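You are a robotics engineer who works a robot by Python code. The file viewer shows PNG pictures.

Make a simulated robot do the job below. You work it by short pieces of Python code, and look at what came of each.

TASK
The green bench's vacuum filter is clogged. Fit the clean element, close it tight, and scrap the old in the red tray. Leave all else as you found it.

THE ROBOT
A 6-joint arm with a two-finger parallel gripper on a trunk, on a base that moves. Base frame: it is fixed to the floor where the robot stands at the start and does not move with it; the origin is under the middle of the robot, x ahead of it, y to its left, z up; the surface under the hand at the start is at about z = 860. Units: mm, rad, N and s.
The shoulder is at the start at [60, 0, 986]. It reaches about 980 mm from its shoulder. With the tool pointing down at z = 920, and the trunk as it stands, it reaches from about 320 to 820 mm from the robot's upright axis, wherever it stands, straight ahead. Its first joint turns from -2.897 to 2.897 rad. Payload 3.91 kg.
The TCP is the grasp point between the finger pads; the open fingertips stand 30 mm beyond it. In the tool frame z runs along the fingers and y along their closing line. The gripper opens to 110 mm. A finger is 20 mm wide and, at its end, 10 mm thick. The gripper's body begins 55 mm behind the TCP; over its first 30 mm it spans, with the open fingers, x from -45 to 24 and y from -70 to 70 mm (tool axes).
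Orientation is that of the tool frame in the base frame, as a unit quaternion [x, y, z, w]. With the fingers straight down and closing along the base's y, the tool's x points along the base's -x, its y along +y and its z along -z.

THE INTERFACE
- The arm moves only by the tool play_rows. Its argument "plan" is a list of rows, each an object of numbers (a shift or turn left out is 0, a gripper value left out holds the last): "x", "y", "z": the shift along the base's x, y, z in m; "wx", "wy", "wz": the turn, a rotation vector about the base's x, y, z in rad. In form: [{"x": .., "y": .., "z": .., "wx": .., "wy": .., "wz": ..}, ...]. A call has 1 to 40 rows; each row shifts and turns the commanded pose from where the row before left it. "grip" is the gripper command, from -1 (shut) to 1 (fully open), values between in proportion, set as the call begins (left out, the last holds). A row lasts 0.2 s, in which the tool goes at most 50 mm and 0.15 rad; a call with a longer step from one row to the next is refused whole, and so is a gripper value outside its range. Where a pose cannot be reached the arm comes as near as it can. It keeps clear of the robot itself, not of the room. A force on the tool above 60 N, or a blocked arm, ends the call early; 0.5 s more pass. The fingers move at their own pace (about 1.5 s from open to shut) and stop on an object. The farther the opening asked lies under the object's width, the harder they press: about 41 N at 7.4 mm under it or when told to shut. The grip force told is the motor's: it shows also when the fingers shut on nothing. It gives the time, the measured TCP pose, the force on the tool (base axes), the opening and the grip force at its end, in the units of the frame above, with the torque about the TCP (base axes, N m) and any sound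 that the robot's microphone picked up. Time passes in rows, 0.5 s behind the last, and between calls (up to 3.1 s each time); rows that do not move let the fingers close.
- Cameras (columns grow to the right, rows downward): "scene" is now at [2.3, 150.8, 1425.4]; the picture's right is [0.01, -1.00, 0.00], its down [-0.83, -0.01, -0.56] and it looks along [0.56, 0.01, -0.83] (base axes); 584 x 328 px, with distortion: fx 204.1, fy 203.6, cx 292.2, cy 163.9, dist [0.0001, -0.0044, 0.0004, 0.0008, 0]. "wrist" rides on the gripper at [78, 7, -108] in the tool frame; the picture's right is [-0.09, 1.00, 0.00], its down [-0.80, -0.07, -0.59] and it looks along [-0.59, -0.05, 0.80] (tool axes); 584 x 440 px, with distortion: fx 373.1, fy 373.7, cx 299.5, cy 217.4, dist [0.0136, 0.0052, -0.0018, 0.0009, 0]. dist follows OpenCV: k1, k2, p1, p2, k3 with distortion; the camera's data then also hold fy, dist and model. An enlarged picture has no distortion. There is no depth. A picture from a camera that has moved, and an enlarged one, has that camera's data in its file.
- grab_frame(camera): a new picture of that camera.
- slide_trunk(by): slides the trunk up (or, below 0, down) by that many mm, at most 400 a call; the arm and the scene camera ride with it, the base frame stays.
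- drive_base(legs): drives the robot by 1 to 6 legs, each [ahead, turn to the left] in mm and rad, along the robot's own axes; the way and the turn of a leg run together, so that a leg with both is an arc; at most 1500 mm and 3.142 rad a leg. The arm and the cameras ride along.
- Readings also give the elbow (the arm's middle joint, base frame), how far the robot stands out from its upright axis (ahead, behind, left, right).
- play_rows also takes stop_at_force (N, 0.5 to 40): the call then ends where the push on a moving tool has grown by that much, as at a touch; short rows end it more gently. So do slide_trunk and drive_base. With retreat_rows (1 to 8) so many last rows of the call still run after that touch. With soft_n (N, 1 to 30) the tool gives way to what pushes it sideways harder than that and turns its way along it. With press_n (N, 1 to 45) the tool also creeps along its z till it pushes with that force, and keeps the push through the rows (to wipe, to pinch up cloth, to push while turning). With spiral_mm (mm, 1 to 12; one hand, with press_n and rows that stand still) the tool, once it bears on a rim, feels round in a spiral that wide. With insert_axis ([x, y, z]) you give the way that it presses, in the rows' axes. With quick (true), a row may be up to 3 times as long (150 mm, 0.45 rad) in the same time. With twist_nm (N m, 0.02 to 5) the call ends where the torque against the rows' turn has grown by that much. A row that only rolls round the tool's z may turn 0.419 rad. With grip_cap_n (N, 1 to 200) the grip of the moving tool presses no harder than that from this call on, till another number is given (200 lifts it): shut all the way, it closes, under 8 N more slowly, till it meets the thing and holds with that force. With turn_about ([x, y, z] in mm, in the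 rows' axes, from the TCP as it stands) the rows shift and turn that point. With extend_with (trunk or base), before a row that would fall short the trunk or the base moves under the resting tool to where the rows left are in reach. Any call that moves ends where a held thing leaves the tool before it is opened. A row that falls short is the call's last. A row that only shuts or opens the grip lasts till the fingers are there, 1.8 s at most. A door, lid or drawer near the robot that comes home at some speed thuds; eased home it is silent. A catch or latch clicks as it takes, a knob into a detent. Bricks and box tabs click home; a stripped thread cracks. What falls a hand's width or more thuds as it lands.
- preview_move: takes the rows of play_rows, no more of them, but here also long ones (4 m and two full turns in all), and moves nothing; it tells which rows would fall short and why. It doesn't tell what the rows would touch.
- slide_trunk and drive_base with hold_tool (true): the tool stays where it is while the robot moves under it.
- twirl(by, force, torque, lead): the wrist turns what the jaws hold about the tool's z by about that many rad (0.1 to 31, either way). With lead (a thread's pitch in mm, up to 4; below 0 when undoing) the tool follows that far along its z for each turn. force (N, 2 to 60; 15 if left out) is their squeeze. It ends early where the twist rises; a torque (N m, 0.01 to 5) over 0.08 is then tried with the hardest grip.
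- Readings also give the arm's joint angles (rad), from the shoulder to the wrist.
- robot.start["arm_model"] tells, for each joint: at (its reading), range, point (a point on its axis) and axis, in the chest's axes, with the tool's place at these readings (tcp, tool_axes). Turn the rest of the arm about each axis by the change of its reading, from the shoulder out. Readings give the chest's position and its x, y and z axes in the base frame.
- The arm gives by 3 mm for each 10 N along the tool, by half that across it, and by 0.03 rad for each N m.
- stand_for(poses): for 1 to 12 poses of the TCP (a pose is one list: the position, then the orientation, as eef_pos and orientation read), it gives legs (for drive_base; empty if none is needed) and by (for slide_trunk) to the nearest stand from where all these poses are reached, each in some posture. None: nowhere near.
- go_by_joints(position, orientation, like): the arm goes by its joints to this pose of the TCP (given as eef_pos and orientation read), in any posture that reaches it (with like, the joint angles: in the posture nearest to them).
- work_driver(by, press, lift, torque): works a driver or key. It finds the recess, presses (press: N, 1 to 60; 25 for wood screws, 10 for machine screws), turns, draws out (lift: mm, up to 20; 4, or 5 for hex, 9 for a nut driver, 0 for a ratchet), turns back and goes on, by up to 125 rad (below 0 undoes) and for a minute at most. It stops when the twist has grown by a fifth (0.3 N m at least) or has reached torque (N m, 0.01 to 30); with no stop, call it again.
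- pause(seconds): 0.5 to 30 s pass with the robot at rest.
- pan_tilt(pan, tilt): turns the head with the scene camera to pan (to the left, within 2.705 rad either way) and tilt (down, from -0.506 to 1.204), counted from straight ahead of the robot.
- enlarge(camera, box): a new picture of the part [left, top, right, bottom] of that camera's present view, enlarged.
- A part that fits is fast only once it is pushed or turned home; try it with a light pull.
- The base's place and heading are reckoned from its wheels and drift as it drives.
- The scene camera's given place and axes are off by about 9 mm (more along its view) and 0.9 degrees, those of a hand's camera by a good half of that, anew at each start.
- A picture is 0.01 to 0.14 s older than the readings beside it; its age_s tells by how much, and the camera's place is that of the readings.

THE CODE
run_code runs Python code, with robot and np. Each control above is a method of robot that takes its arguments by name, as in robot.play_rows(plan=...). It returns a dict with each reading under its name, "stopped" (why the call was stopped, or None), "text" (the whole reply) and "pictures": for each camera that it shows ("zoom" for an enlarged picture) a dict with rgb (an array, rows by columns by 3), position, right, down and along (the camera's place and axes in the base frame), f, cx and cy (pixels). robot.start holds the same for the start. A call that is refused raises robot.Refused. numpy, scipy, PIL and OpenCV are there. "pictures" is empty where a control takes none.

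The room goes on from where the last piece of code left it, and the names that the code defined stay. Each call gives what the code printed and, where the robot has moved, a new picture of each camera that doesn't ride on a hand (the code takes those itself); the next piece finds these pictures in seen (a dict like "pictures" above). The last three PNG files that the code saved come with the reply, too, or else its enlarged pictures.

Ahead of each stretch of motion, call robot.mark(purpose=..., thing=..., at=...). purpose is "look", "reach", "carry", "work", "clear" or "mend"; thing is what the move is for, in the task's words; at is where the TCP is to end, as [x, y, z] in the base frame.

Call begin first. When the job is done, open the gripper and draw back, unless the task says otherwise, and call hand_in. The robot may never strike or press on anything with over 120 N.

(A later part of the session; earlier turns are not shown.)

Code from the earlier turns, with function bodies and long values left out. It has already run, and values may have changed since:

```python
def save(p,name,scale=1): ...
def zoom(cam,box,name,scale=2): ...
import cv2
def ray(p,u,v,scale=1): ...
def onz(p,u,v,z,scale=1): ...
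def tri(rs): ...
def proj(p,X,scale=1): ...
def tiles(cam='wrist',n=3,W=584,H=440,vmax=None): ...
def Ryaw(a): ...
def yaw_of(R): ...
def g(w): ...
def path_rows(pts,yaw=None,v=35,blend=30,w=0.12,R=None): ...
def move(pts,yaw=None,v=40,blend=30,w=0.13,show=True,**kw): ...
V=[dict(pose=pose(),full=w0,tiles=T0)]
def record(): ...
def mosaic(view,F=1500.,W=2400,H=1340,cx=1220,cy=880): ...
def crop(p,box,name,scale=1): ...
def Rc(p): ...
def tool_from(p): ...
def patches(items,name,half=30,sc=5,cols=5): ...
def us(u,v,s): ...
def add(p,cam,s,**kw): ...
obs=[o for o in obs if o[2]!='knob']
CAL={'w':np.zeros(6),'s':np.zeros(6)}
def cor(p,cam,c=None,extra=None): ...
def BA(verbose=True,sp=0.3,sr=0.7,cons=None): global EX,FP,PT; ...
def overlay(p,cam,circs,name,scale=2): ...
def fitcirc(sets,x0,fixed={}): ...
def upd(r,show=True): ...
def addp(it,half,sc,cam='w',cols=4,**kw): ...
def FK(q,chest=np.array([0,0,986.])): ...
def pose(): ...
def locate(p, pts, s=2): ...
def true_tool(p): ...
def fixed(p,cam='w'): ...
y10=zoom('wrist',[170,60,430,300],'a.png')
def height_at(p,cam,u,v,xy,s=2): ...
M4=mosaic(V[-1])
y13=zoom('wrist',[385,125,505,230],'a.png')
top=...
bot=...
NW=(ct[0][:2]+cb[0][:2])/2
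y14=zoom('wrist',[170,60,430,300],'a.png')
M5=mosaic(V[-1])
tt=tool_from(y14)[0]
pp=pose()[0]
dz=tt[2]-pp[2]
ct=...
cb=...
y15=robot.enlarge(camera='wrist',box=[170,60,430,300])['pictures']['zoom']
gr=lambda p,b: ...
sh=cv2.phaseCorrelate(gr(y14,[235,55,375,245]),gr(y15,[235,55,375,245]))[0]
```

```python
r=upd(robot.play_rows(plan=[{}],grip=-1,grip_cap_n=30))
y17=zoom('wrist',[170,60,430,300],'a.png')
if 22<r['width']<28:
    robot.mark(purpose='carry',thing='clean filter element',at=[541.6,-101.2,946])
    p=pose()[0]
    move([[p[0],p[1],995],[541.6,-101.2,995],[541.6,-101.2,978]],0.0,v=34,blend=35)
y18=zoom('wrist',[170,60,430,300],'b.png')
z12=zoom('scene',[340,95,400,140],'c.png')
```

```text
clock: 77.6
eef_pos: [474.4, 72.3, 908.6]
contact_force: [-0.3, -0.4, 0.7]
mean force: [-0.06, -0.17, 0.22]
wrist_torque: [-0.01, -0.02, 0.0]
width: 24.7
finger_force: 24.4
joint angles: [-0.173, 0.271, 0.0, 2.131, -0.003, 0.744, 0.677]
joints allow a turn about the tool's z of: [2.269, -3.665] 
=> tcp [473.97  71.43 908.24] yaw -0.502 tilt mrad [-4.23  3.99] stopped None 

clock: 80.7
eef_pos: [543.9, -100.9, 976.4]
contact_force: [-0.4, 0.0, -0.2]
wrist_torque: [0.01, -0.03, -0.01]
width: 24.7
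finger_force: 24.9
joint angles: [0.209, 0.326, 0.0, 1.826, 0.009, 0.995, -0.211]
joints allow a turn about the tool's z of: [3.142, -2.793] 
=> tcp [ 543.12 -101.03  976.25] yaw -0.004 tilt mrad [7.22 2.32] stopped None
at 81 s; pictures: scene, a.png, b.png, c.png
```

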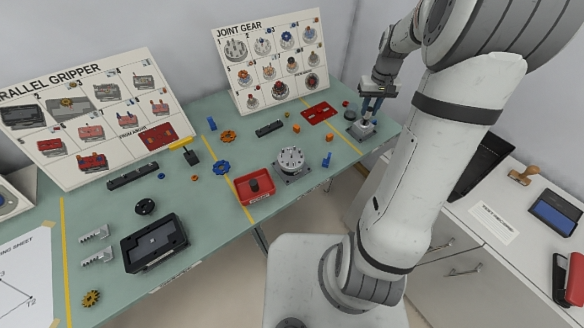

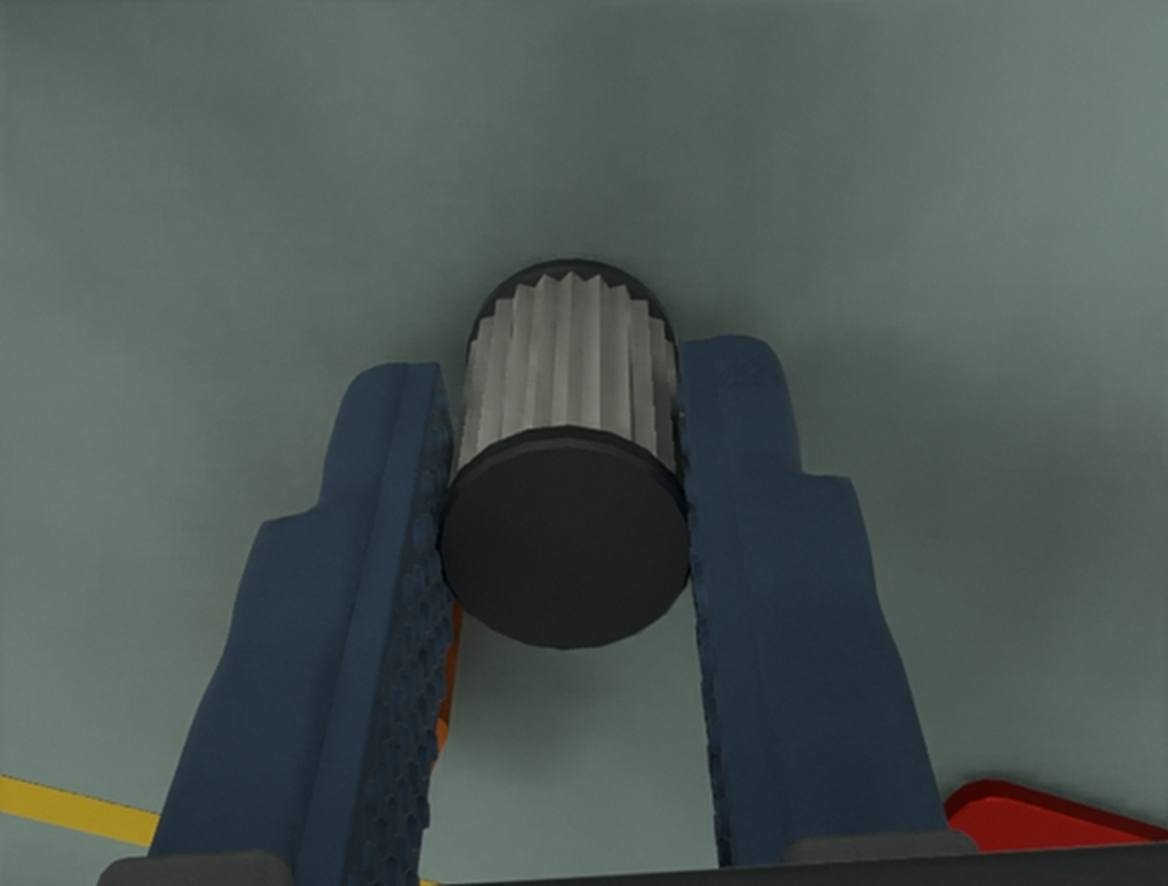

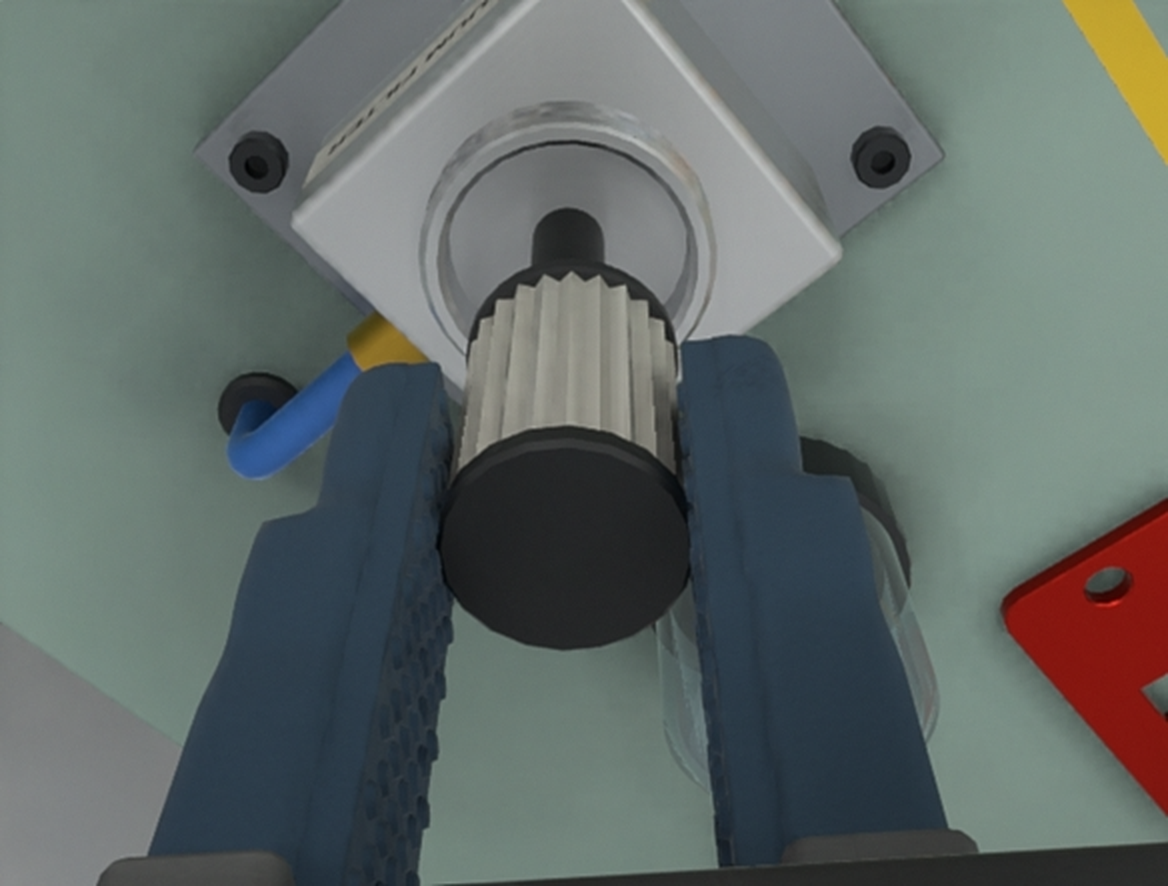

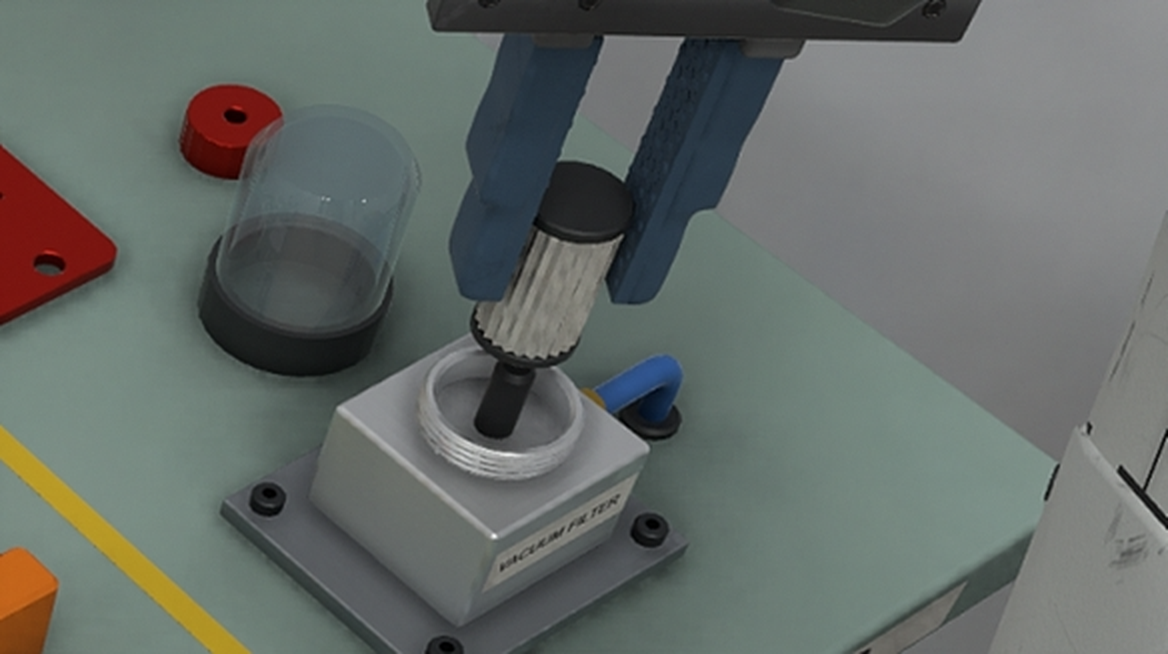

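```python
Lo=locate(y10,dict(sC=(221,248),sB=(926,250),bA=(594,30)))
Ln=locate(y18,dict(sC=(256,165),sB=(883,161),h4=(1108,585),bB=(839,253),bC=(296,221)))
print(Lo,Ln)
d=Lo[0][:2]-Ln[0][:2]+[0,-0.25]; d=np.clip(d,-2.5,2.5); print(d)
robot.mark(purpose='work',thing='clean filter element',at=[541.6,-101.3,946.5])
r=upd(robot.play_rows(plan=[dict(x=d[0]/2000*.8,y=d[1]/2000,z=-0.003,wx=-0.0035)]*2+[dict(z=-0.001)]))
y19=zoom('wrist',[170,60,430,300],'b.png')
z13=zoom('scene',[348,105,388,135],'c.png')
```

```text
(array([ 541.77, -101.22,  946.13]), array([-0.94, -0.32, -0.54,  0.35, -1.04,  0.9 ]), np.float64(1.48298797380615)) (array([ 543.28, -101.36,  976.7 ]), array([ 0.1 , -0.22,  0.29,  1.77, -0.19,  1.51]), np.float64(2.112142888530715))
[-1.51 -0.1 ]
clock: 81.4
eef_pos: [541.2, -101.2, 969.4]
contact_force: [0.3, -0.2, -0.1]
wrist_torque: [-0.01, 0.0, 0.0]
width: 24.7
finger_force: 24.6
joint angles: [0.208, 0.33, 0.0, 1.84, -0.002, 0.974, -0.204]
joints allow a turn about the tool's z of: [3.142, -2.793] 
=> tcp [ 541.5  -101.45  969.35] yaw -0.001 tilt mrad [-2.97  2.05] stopped None
at 81 s; pictures: scene, b.png, c.png
```

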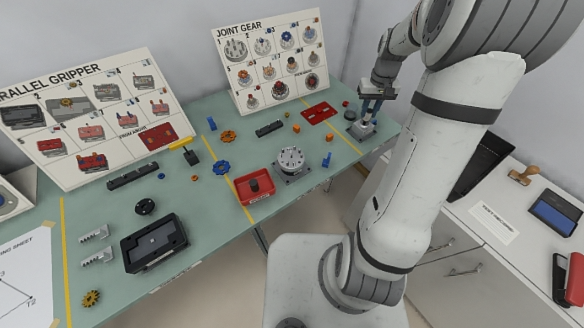

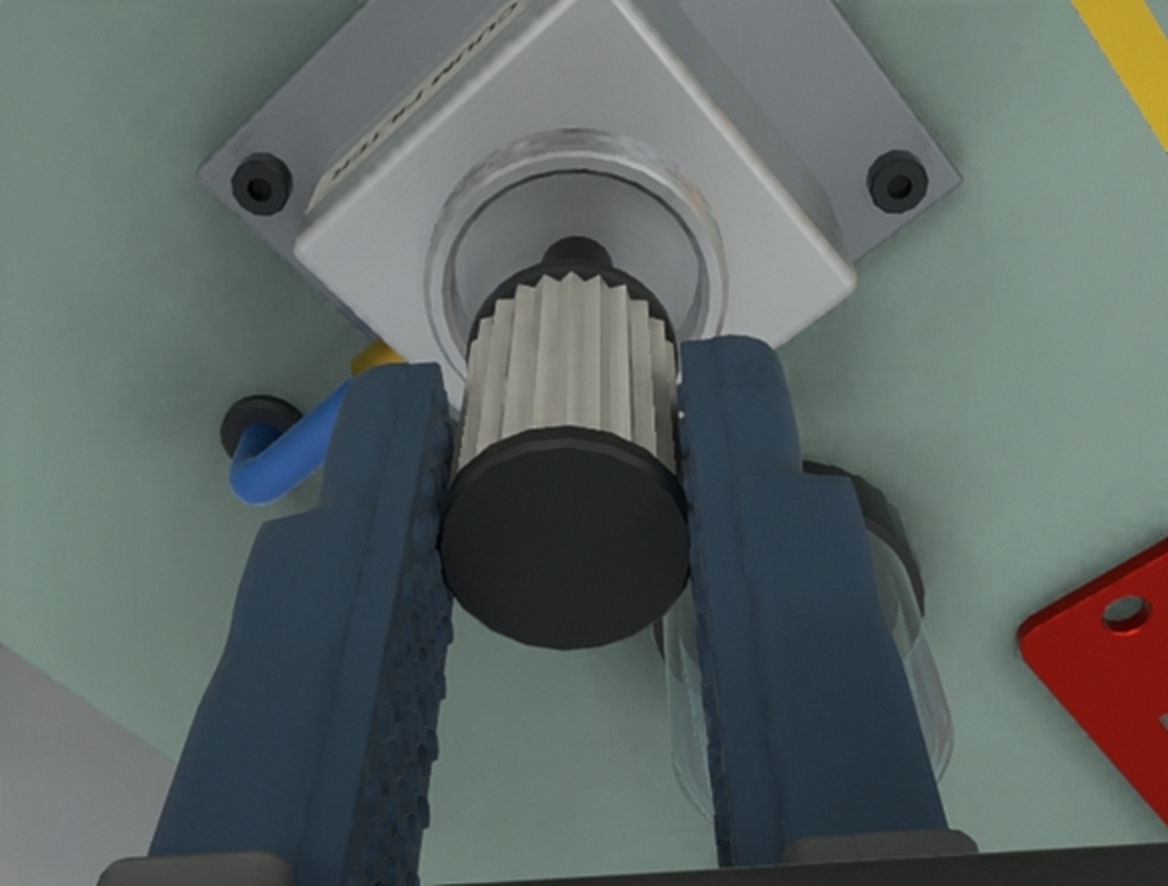

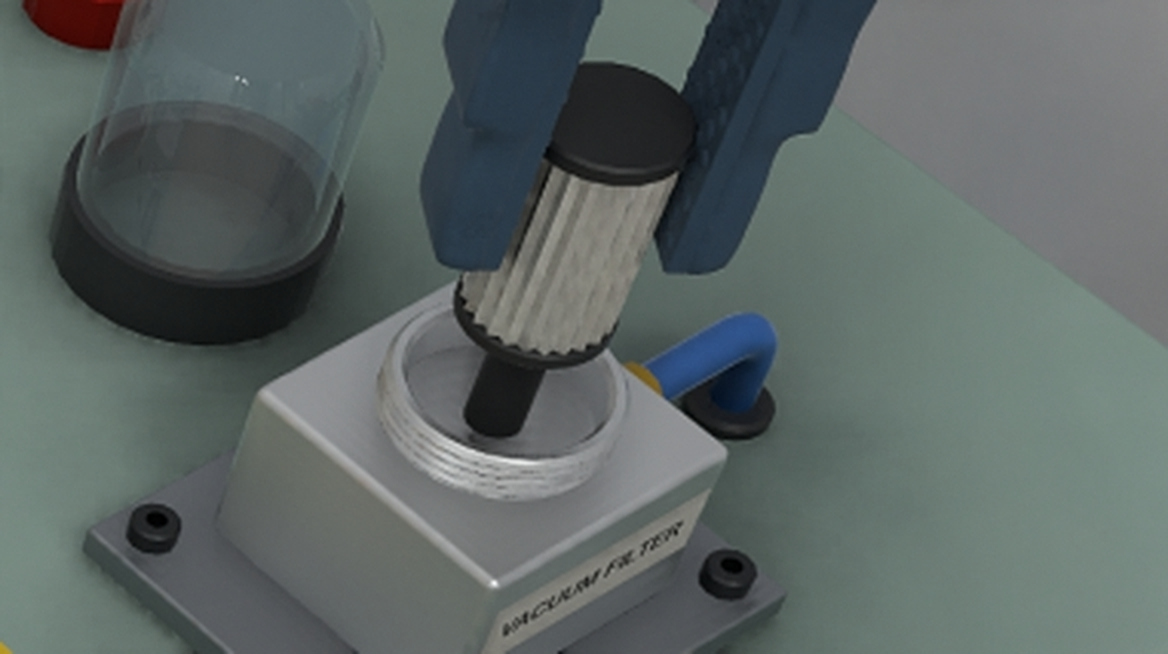

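```python
r=upd(robot.play_rows(plan=[dict(z=-0.002,y=0.0003)]+[dict(z=-0.002)]*3+[dict(z=-0.003)]*4+[dict(z=-0.0015)]*6,stop_at_force=15,grip=-1,grip_cap_n=200))
y20=zoom('wrist',[170,60,430,300],'b.png')
z14=zoom('scene',[348,105,388,135],'c.png')
```

```text
clock: 85.0
eef_pos: [539.3, -100.5, 949.4]
contact_force: [-2.9, -0.6, 0.6]
wrist_torque: [-0.07, -0.03, 0.04]
width: 24.1
finger_force: 40.2
joint angles: [0.206, 0.351, 0.0, 1.873, -0.002, 0.915, -0.204]
joints allow a turn about the tool's z of: [3.142, -2.793]
heard: snap
stopped in row 14: the force on the tool changed by as much as was asked; the commanded pose now lies on the row's line, as far along as the tool got 
=> tcp [ 539.64 -100.57  949.1 ] yaw -0.002 tilt mrad [-3.71 -2.4 ] stopped stopped in row 14: the force on the tool changed by as much as was asked; the commanded pose now lies on the row's line, as far along as the tool got
at 85 s; pictures: scene, b.png, c.png
```

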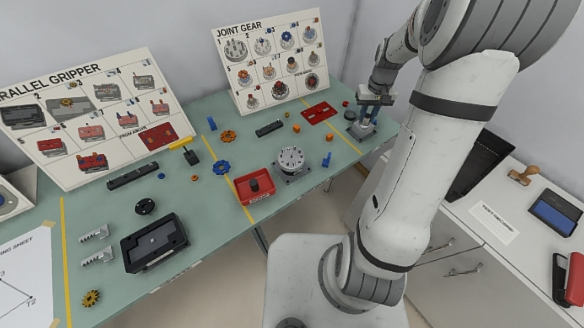

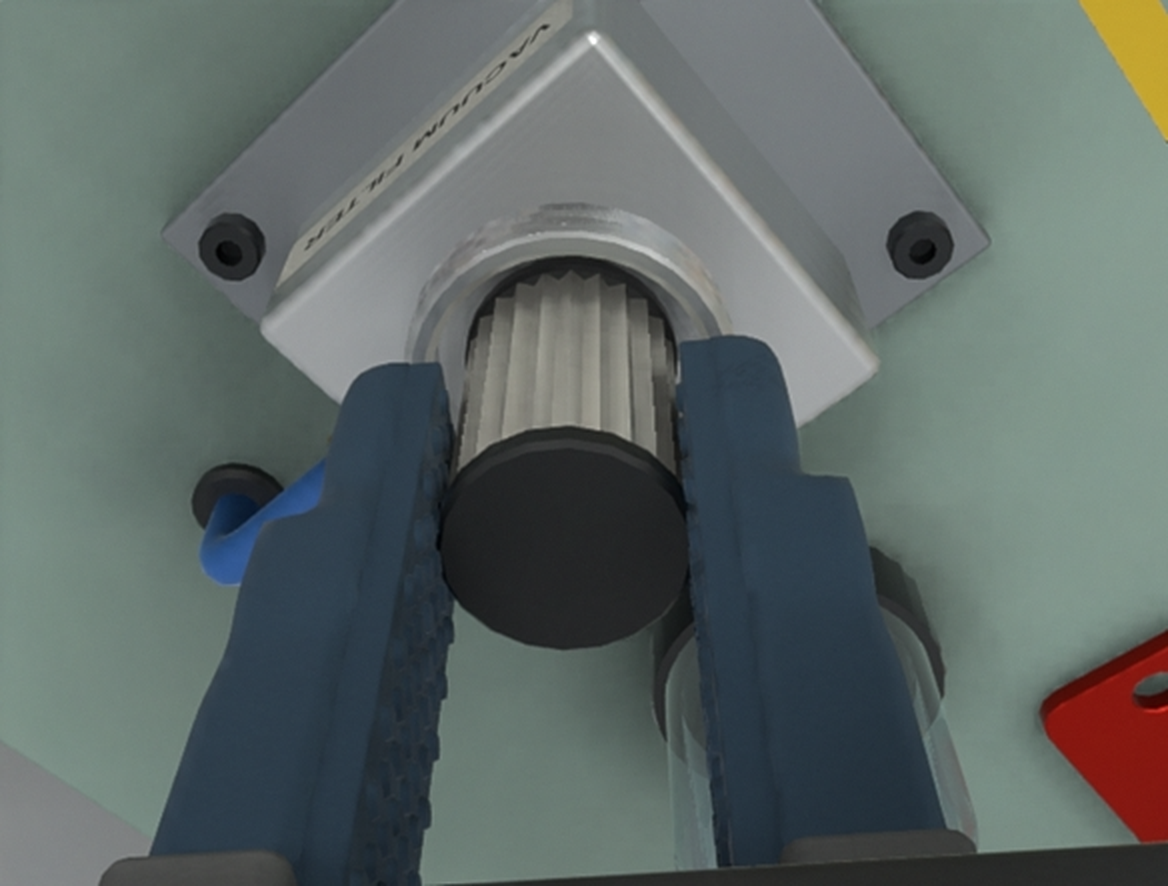

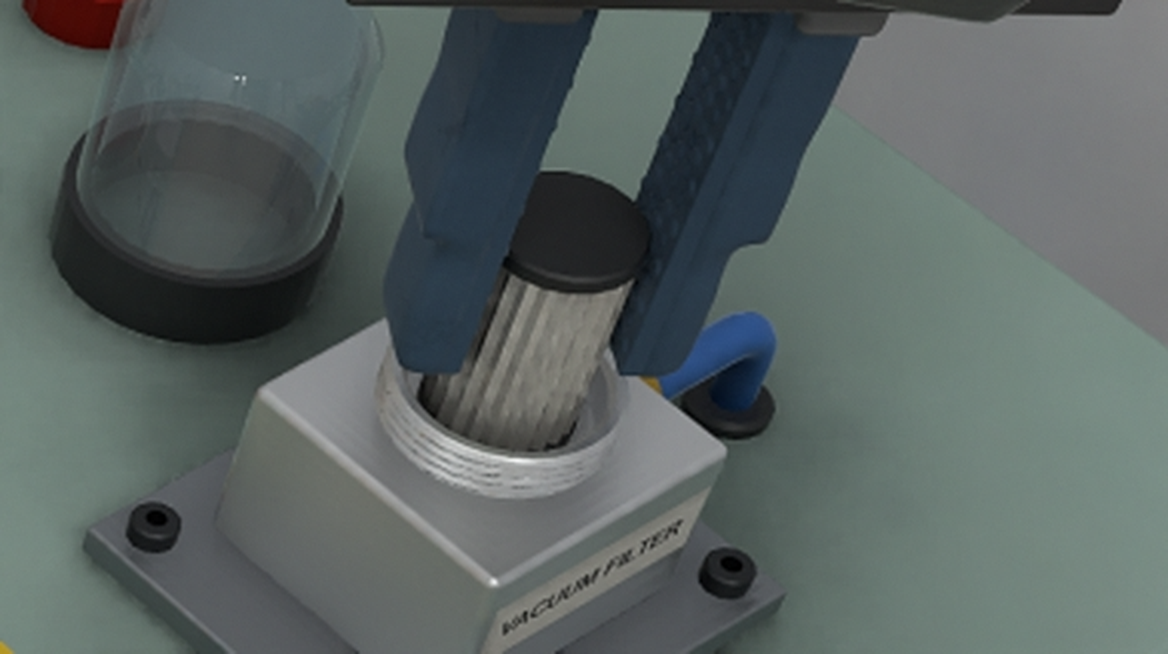

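```python
r=upd(robot.play_rows(plan=[dict(z=-0.002,x=0.0003),dict(z=-0.002),dict(z=-0.0015),dict(z=-0.001),{},{}]))
y21=zoom('wrist',[170,60,430,300],'b.png')
z15=zoom('scene',[348,105,388,135],'c.png')
```

```text
clock: 86.2
eef_pos: [539.2, -100.5, 949.4]
contact_force: [-1.5, -0.6, 15.5]
mean force: [-1.86, 0.57, 16.7]
wrist_torque: [-0.01, 0.05, 0.03]
width: 24.1
finger_force: 39.8
joint angles: [0.208, 0.353, 0.0, 1.873, 0.0, 0.909, -0.204]
joints allow a turn about the tool's z of: [3.142, -2.793] 
=> tcp [ 540.   -101.29  948.54] yaw -0.002 tilt mrad [-3.73 -7.75] stopped None
at 86 s; pictures: scene, b.png, c.png
```

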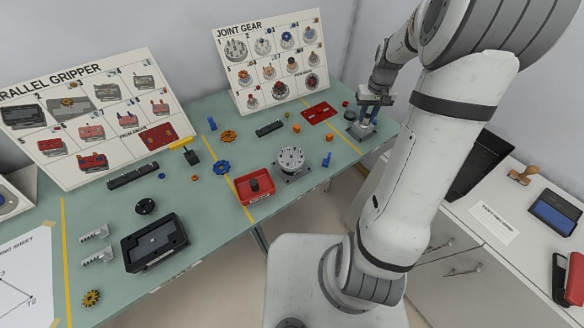

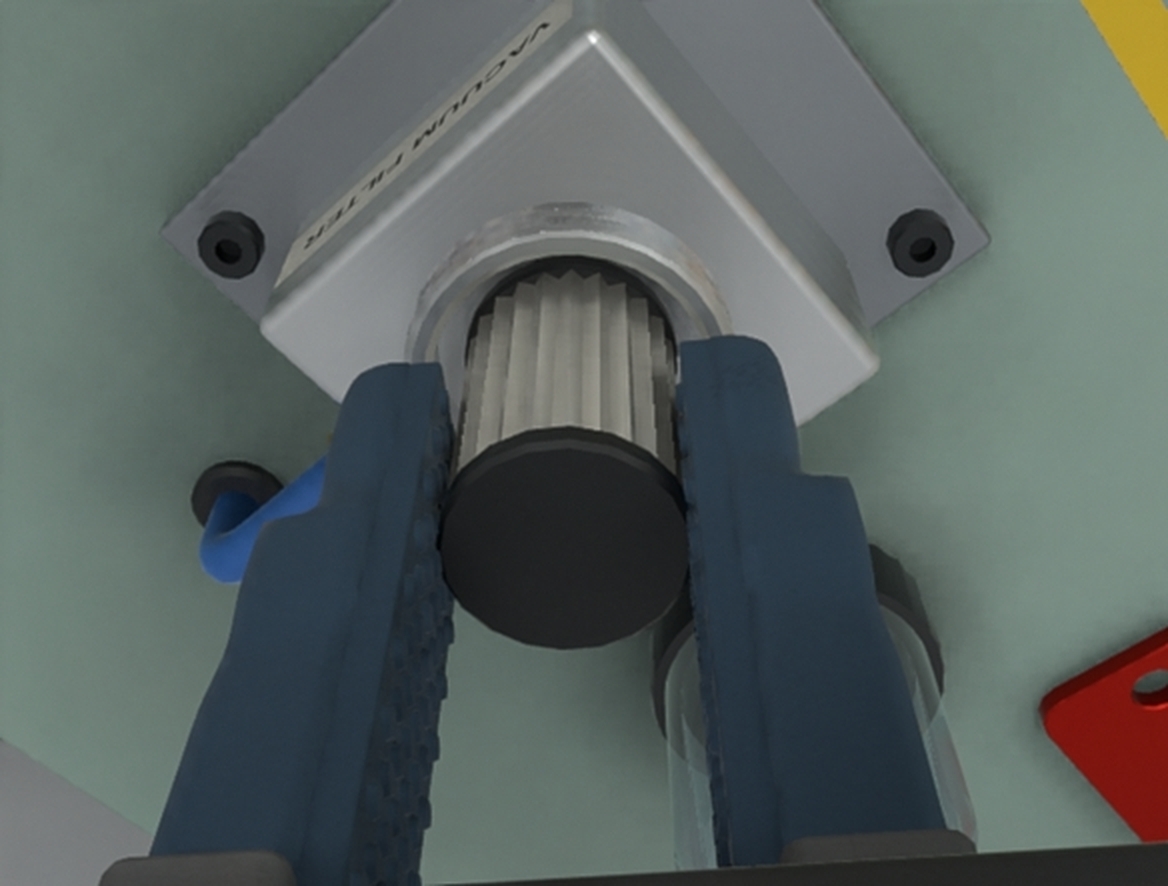

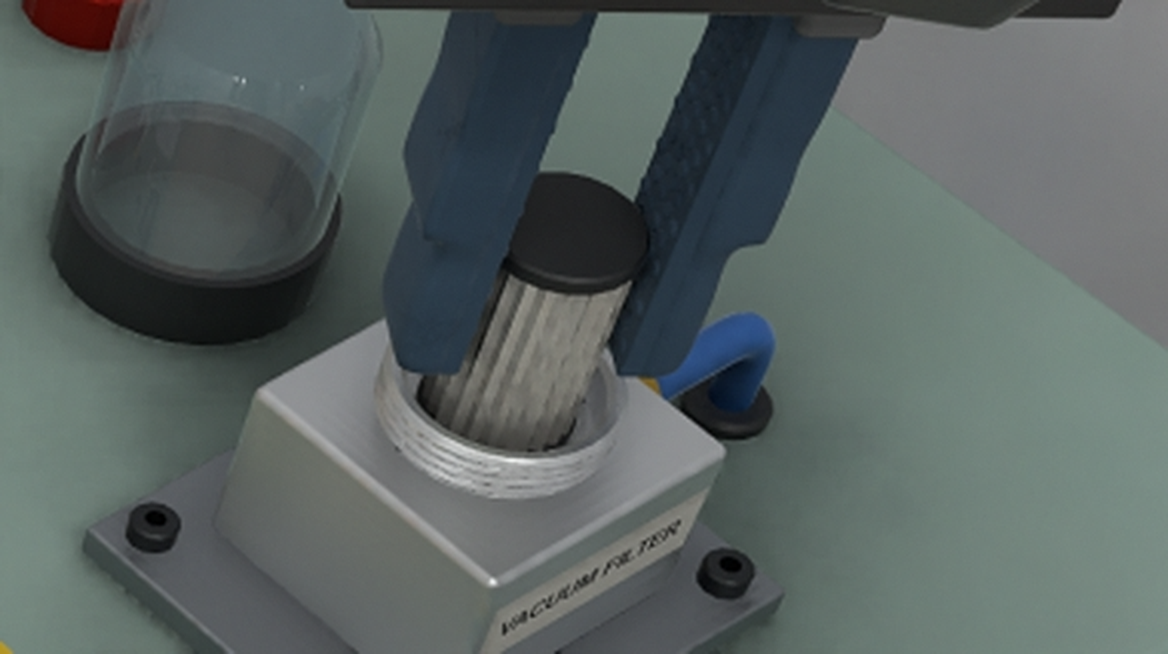

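```python
robot.mark(purpose='work',thing='clean filter element',at=[540,-101.2,949])
r=upd(robot.play_rows(plan=[dict(z=0.003),dict(z=0.0025),dict(z=0.0015),dict(z=0.001),{},{},{}]))
y22=zoom('wrist',[170,60,430,300],'b.png')
```

```text
clock: 87.7
eef_pos: [539.3, -100.5, 949.4]
contact_force: [-2.3, -0.1, -0.1]
mean force: [-3.29, -0.04, 0.71]
wrist_torque: [-0.07, -0.05, 0.03]
width: 24.1
finger_force: 40.0
joint angles: [0.206, 0.351, 0.0, 1.873, -0.002, 0.913, -0.202]
joints allow a turn about the tool's z of: [3.142, -2.793] 
=> tcp [ 539.62 -100.83  949.03] yaw -0.002 tilt mrad [-3.95 -3.19] stopped None
at 88 s; pictures: scene, b.png
```

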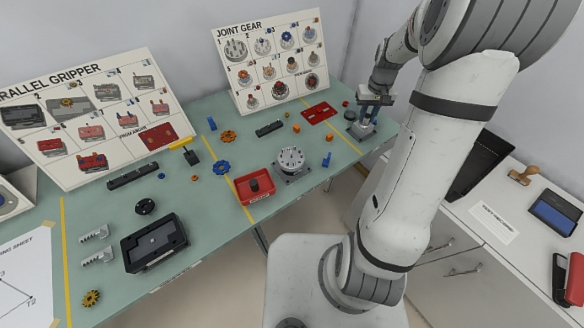

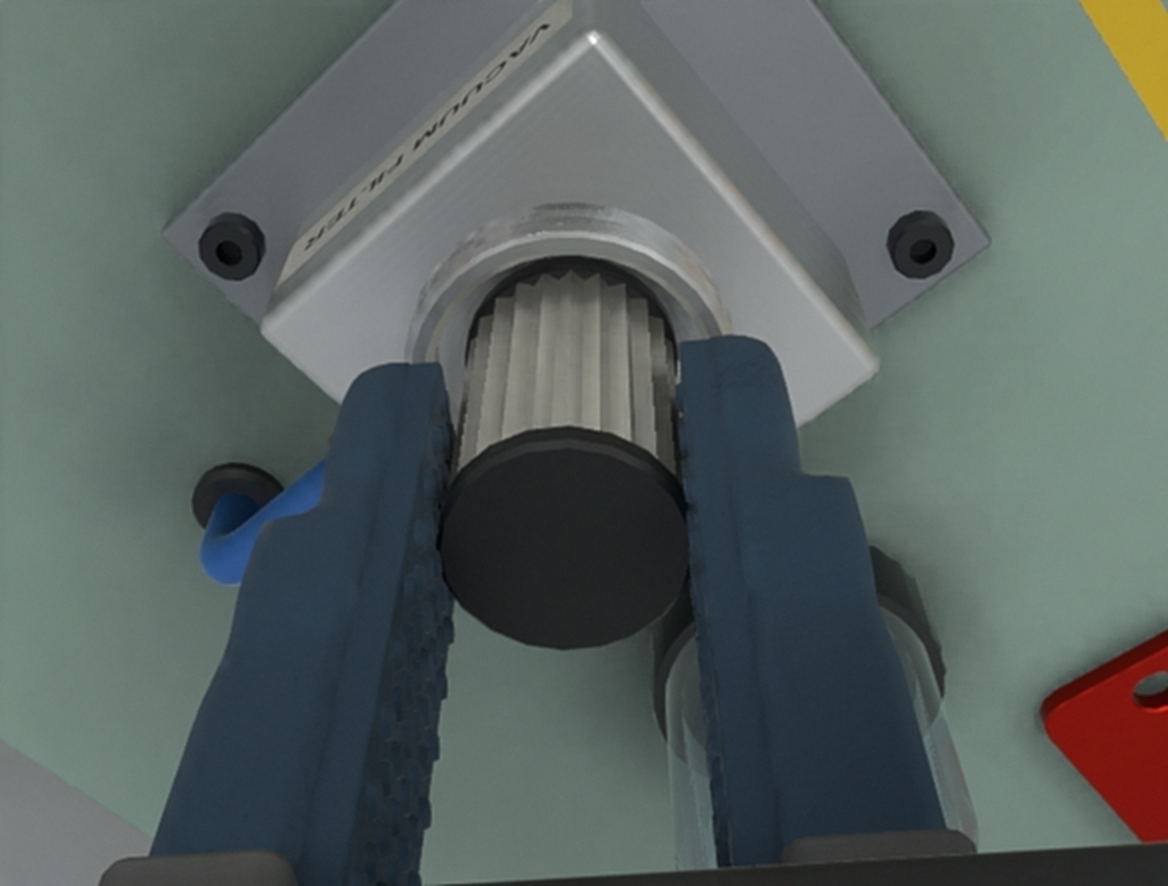

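```python
r=upd(robot.play_rows(plan=[dict(z=0.0008),dict(z=0.0008),{},{},{}]))
y23=zoom('wrist',[170,60,430,300],'b.png')
```

```text
clock: 88.8
eef_pos: [539.3, -100.5, 949.4]
contact_force: [-3.8, -0.5, -3.3]
mean force: [-3.13, -0.1, -3.85]
wrist_torque: [-0.09, -0.04, 0.04]
width: 24.1
finger_force: 40.0
joint angles: [0.206, 0.351, 0.0, 1.873, -0.003, 0.915, -0.202]
joints allow a turn about the tool's z of: [3.142, -2.793] 
=> tcp [ 539.47 -100.86  949.01] yaw -0.002 tilt mrad [-4.14 -1.21] stopped None
at 89 s; pictures: scene, b.png
```

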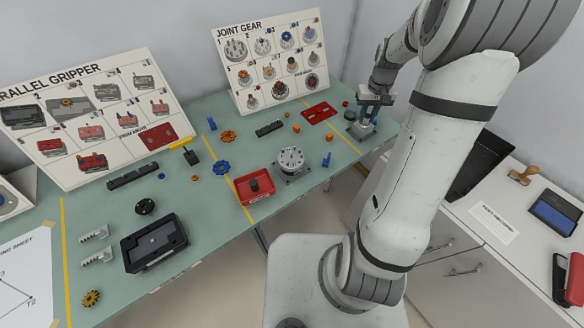

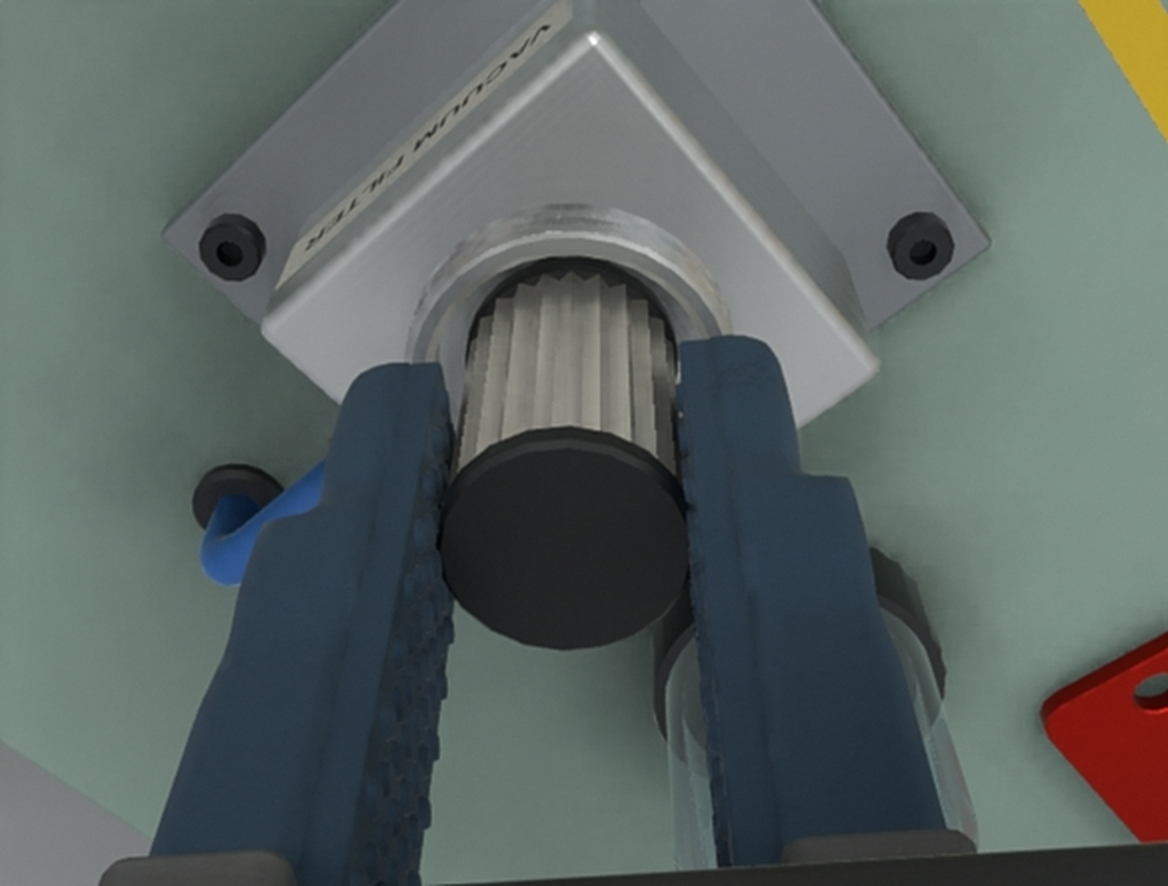

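```python
robot.mark(purpose='clear',thing='clean filter element',at=[541,-101,990])
r=upd(robot.play_rows(plan=[{}],grip=g(64)),show=False)
robot.mark(purpose='reach',thing='vacuum filter bowl',at=[624,-70.5,909])
p=pose()[0]
move([[p[0],p[1],992],[624,-70.5,992],[624,-70.5,955]],1.2,v=32,blend=25,w=0.145)
y24=zoom('wrist',[170,60,430,300],'a.png')
z16=zoom('scene',[348,105,388,135],'c.png')
f=record(); M6=mosaic(V[-1]); save(M6,'b.png',0.6)
```

```text
clock: 93.3
eef_pos: [625.3, -70.7, 957.0]
contact_force: [0.0, 0.0, 0.0]
wrist_torque: [0.01, -0.03, -0.01]
width: 64.2
finger_force: 0.1
joint angles: [0.126, 0.518, 0.0, 1.581, 0.003, 1.047, -1.325]
joints allow a turn about the tool's z of: [4.189, -1.571] 
=> tcp [624.68 -70.73 956.55] yaw 1.198 tilt mrad [2.82 2.52] stopped None
at 93 s; pictures: scene, a.png, c.png, b.png
```

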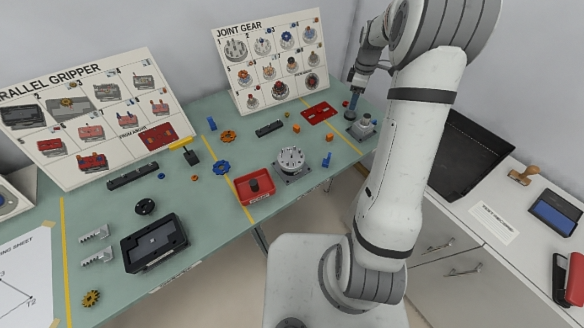

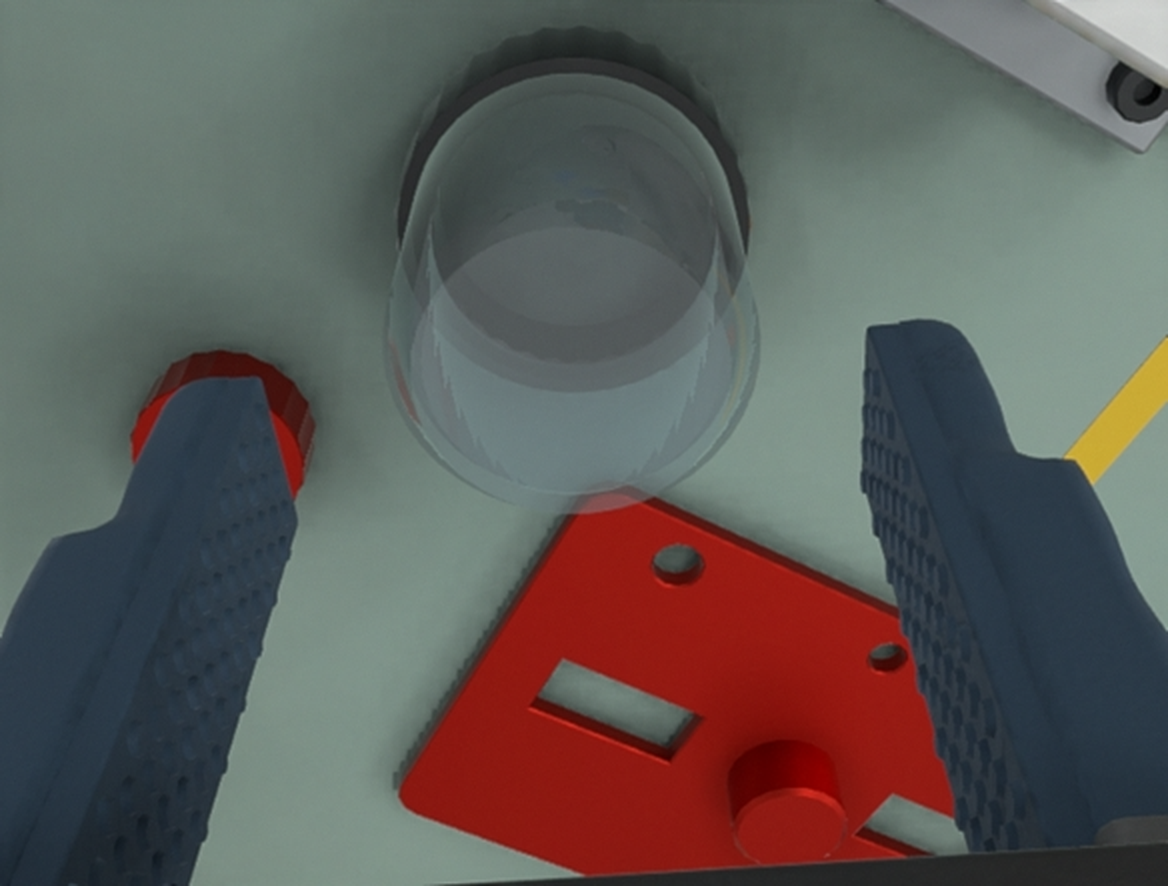

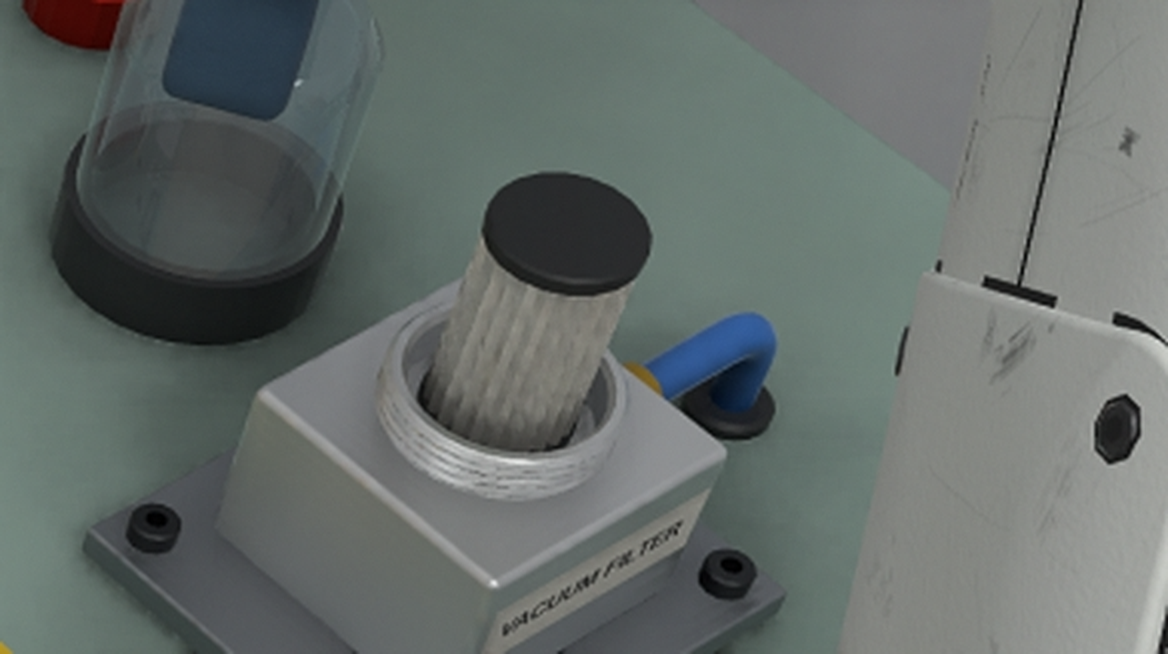

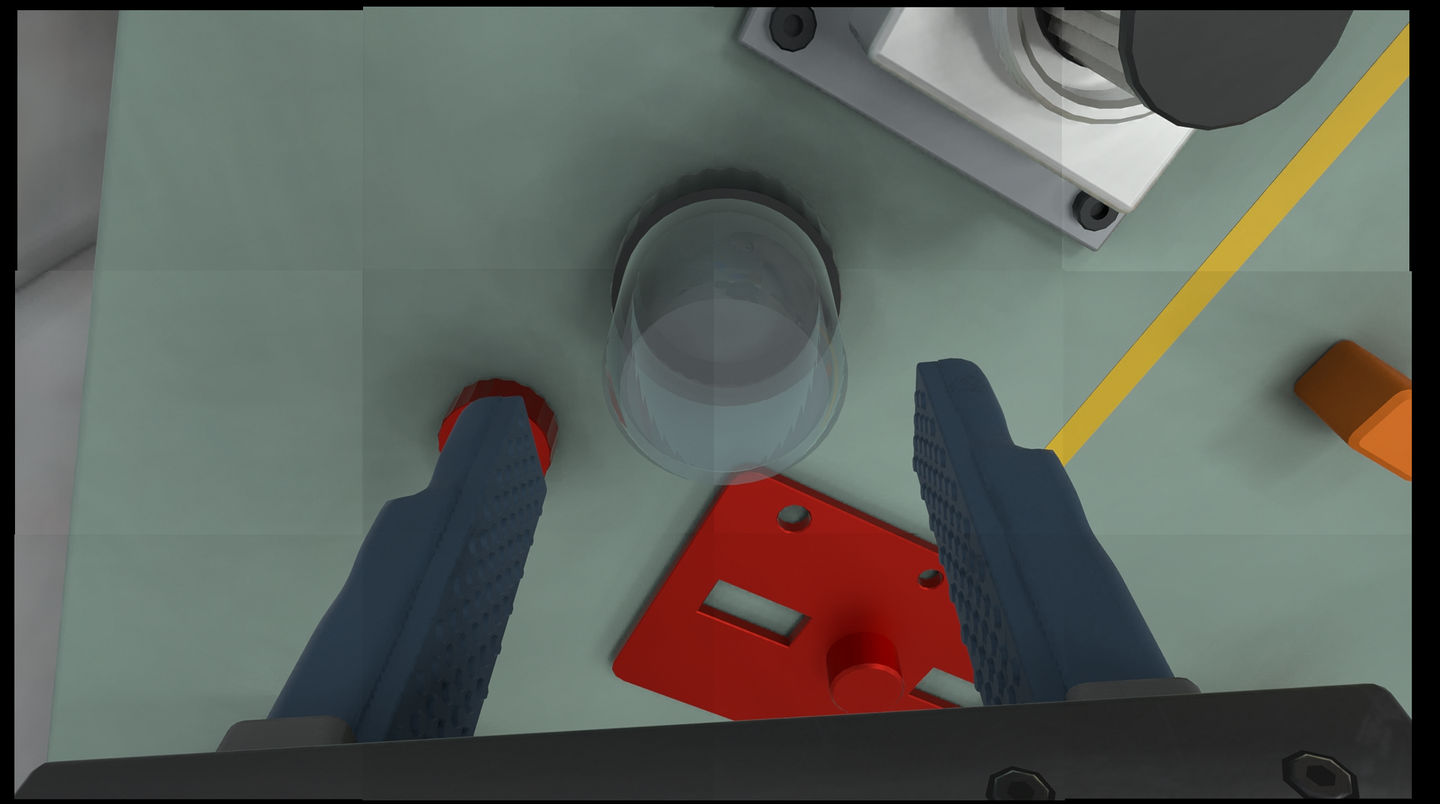

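```python
add(M6,'w',0.6,sB=(1098,212),h4=(794,518),h1=(931,579))
BA(verbose=False,sp=0.9,sr=1.5,cons=lambda P,c:[(P['sA'][2]-868.5)/1.0]); print(CAL,(PT['sB']+PT['sC'])/2,true_tool(M6))
cb=fitcirc([(fixed(y24),'w',2,[(583,26),(546,28),(510,37),(620,30),(655,44),(478,54),(688,65)])],[624,-70,860,25],{2:860.3,3:25}); print(cb)
d=cb[0][:2]-true_tool(M6)[:2]; print(d)
p=pose()[0]; t=p[:2]+np.clip(d,-2,2)
move([[*t,909]],1.2,v=20)
y25=zoom('wrist',[170,60,430,300],'a.png')
```

```text
{'w': array([ 3.11, -3.13,  2.01, -4.51, -8.87,  0.46]), 's': array([ -0.11,  -0.49,  -8.49,  -4.62,  -2.22, -10.52])} [ 541.   -101.22  868.81] [624.27 -71.13 956.69]
(array([623.49, -71.58, 860.3 ,  25.  ]), 0.18393299666842466)
[-0.78 -0.45]
clock: 94.3
eef_pos: [625.2, -70.6, 909.8]
contact_force: [-0.2, 0.5, 0.2]
wrist_torque: [0.01, -0.04, 0.04]
width: 64.2
finger_force: 0.1
joint angles: [0.122, 0.572, 0.0, 1.625, -0.007, 0.948, -1.323]
joints allow a turn about the tool's z of: [4.189, -1.571] 
=> tcp [624.42 -70.99 910.06] yaw 1.205 tilt mrad [-5.37  5.06] stopped None
at 94 s; pictures: scene, a.png
```

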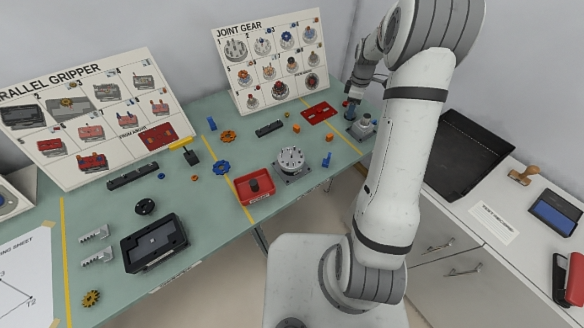

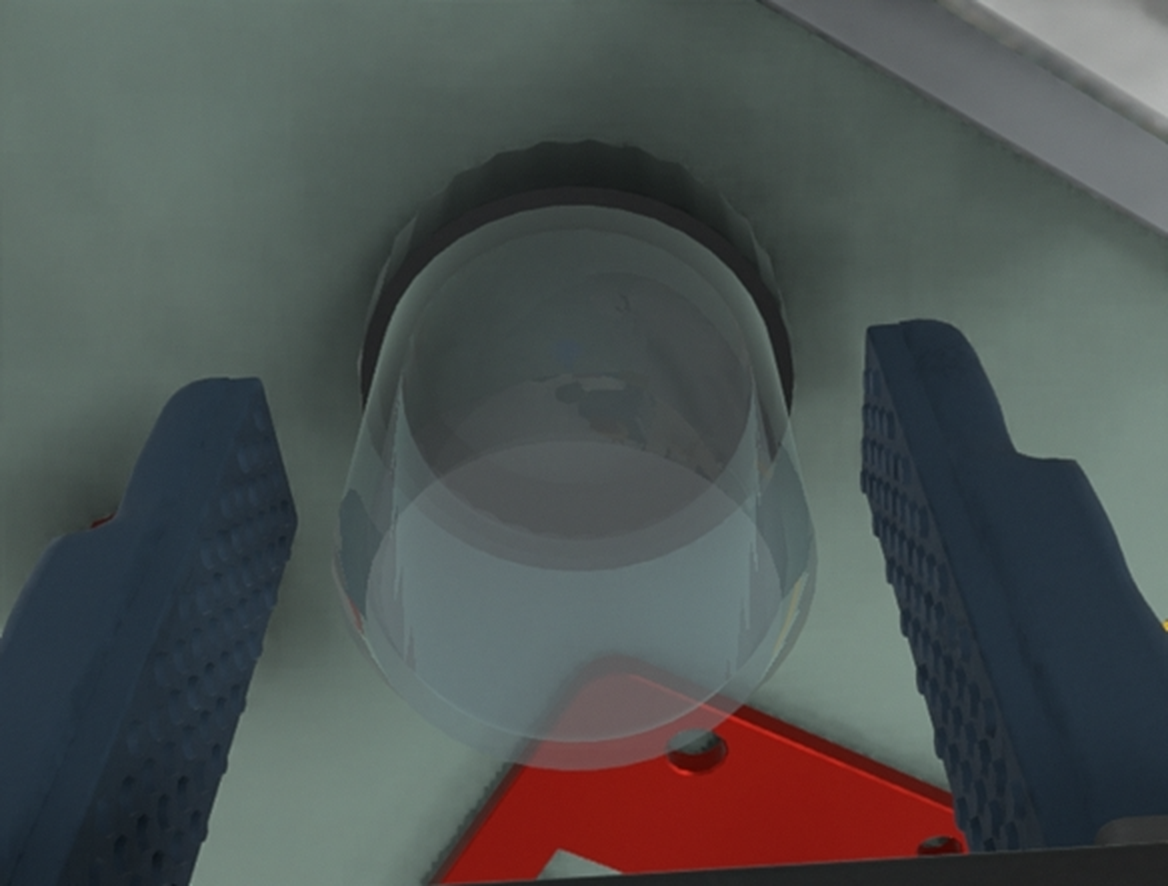

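```python
r=upd(robot.play_rows(plan=[dict(x=-0.0004,y=-0.0002,z=-0.0003,wx=0.0015,wy=-0.0015)]*2+[{},{}],grip=-1))
y26=zoom('wrist',[170,60,430,300],'a.png'); BOWL2=pose()
AX=np.array([540.9,-101.1])
if 44<r['width']<48:
    robot.mark(purpose='carry',thing='vacuum filter bowl',at=[540.9,-101.1,957])
    p=pose()[0]
    move([[p[0],p[1],1018],[*AX,1018],[*AX,968]],2.0,v=30,blend=20,w=0.14)
y27=zoom('wrist',[150,20,450,280],'b.png')
z17=zoom('scene',[340,95,400,140],'c.png')
```

```text
clock: 95.5
eef_pos: [624.4, -72.1, 910.7]
contact_force: [-0.5, -0.5, 2.2]
mean force: [0.2, 0.23, 2.96]
wrist_torque: [-0.05, 0.05, -0.01]
width: 45.6
finger_force: 40.7
joint angles: [0.126, 0.569, 0.0, 1.632, 0.002, 0.937, -1.333]
joints allow a turn about the tool's z of: [4.189, -1.571] 
=> tcp [624.53 -71.72 910.09] yaw 1.205 tilt mrad [ 0.31 -3.66] stopped None 

clock: 98.3
eef_pos: [540.2, -99.6, 966.7]
contact_force: [0.2, 0.4, 0.1]
wrist_torque: [0.01, -0.01, 0.0]
width: 45.6
finger_force: 40.9
joint angles: [0.202, 0.33, 0.0, 1.85, -0.003, 0.965, -2.196]
joints allow a turn about the tool's z of: [5.061, -0.698] 
=> tcp [539.72 -99.47 966.34] yaw 1.996 tilt mrad [-2.69  3.19] stopped None
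at 98 s; pictures: scene, a.png, b.png, c.png
```

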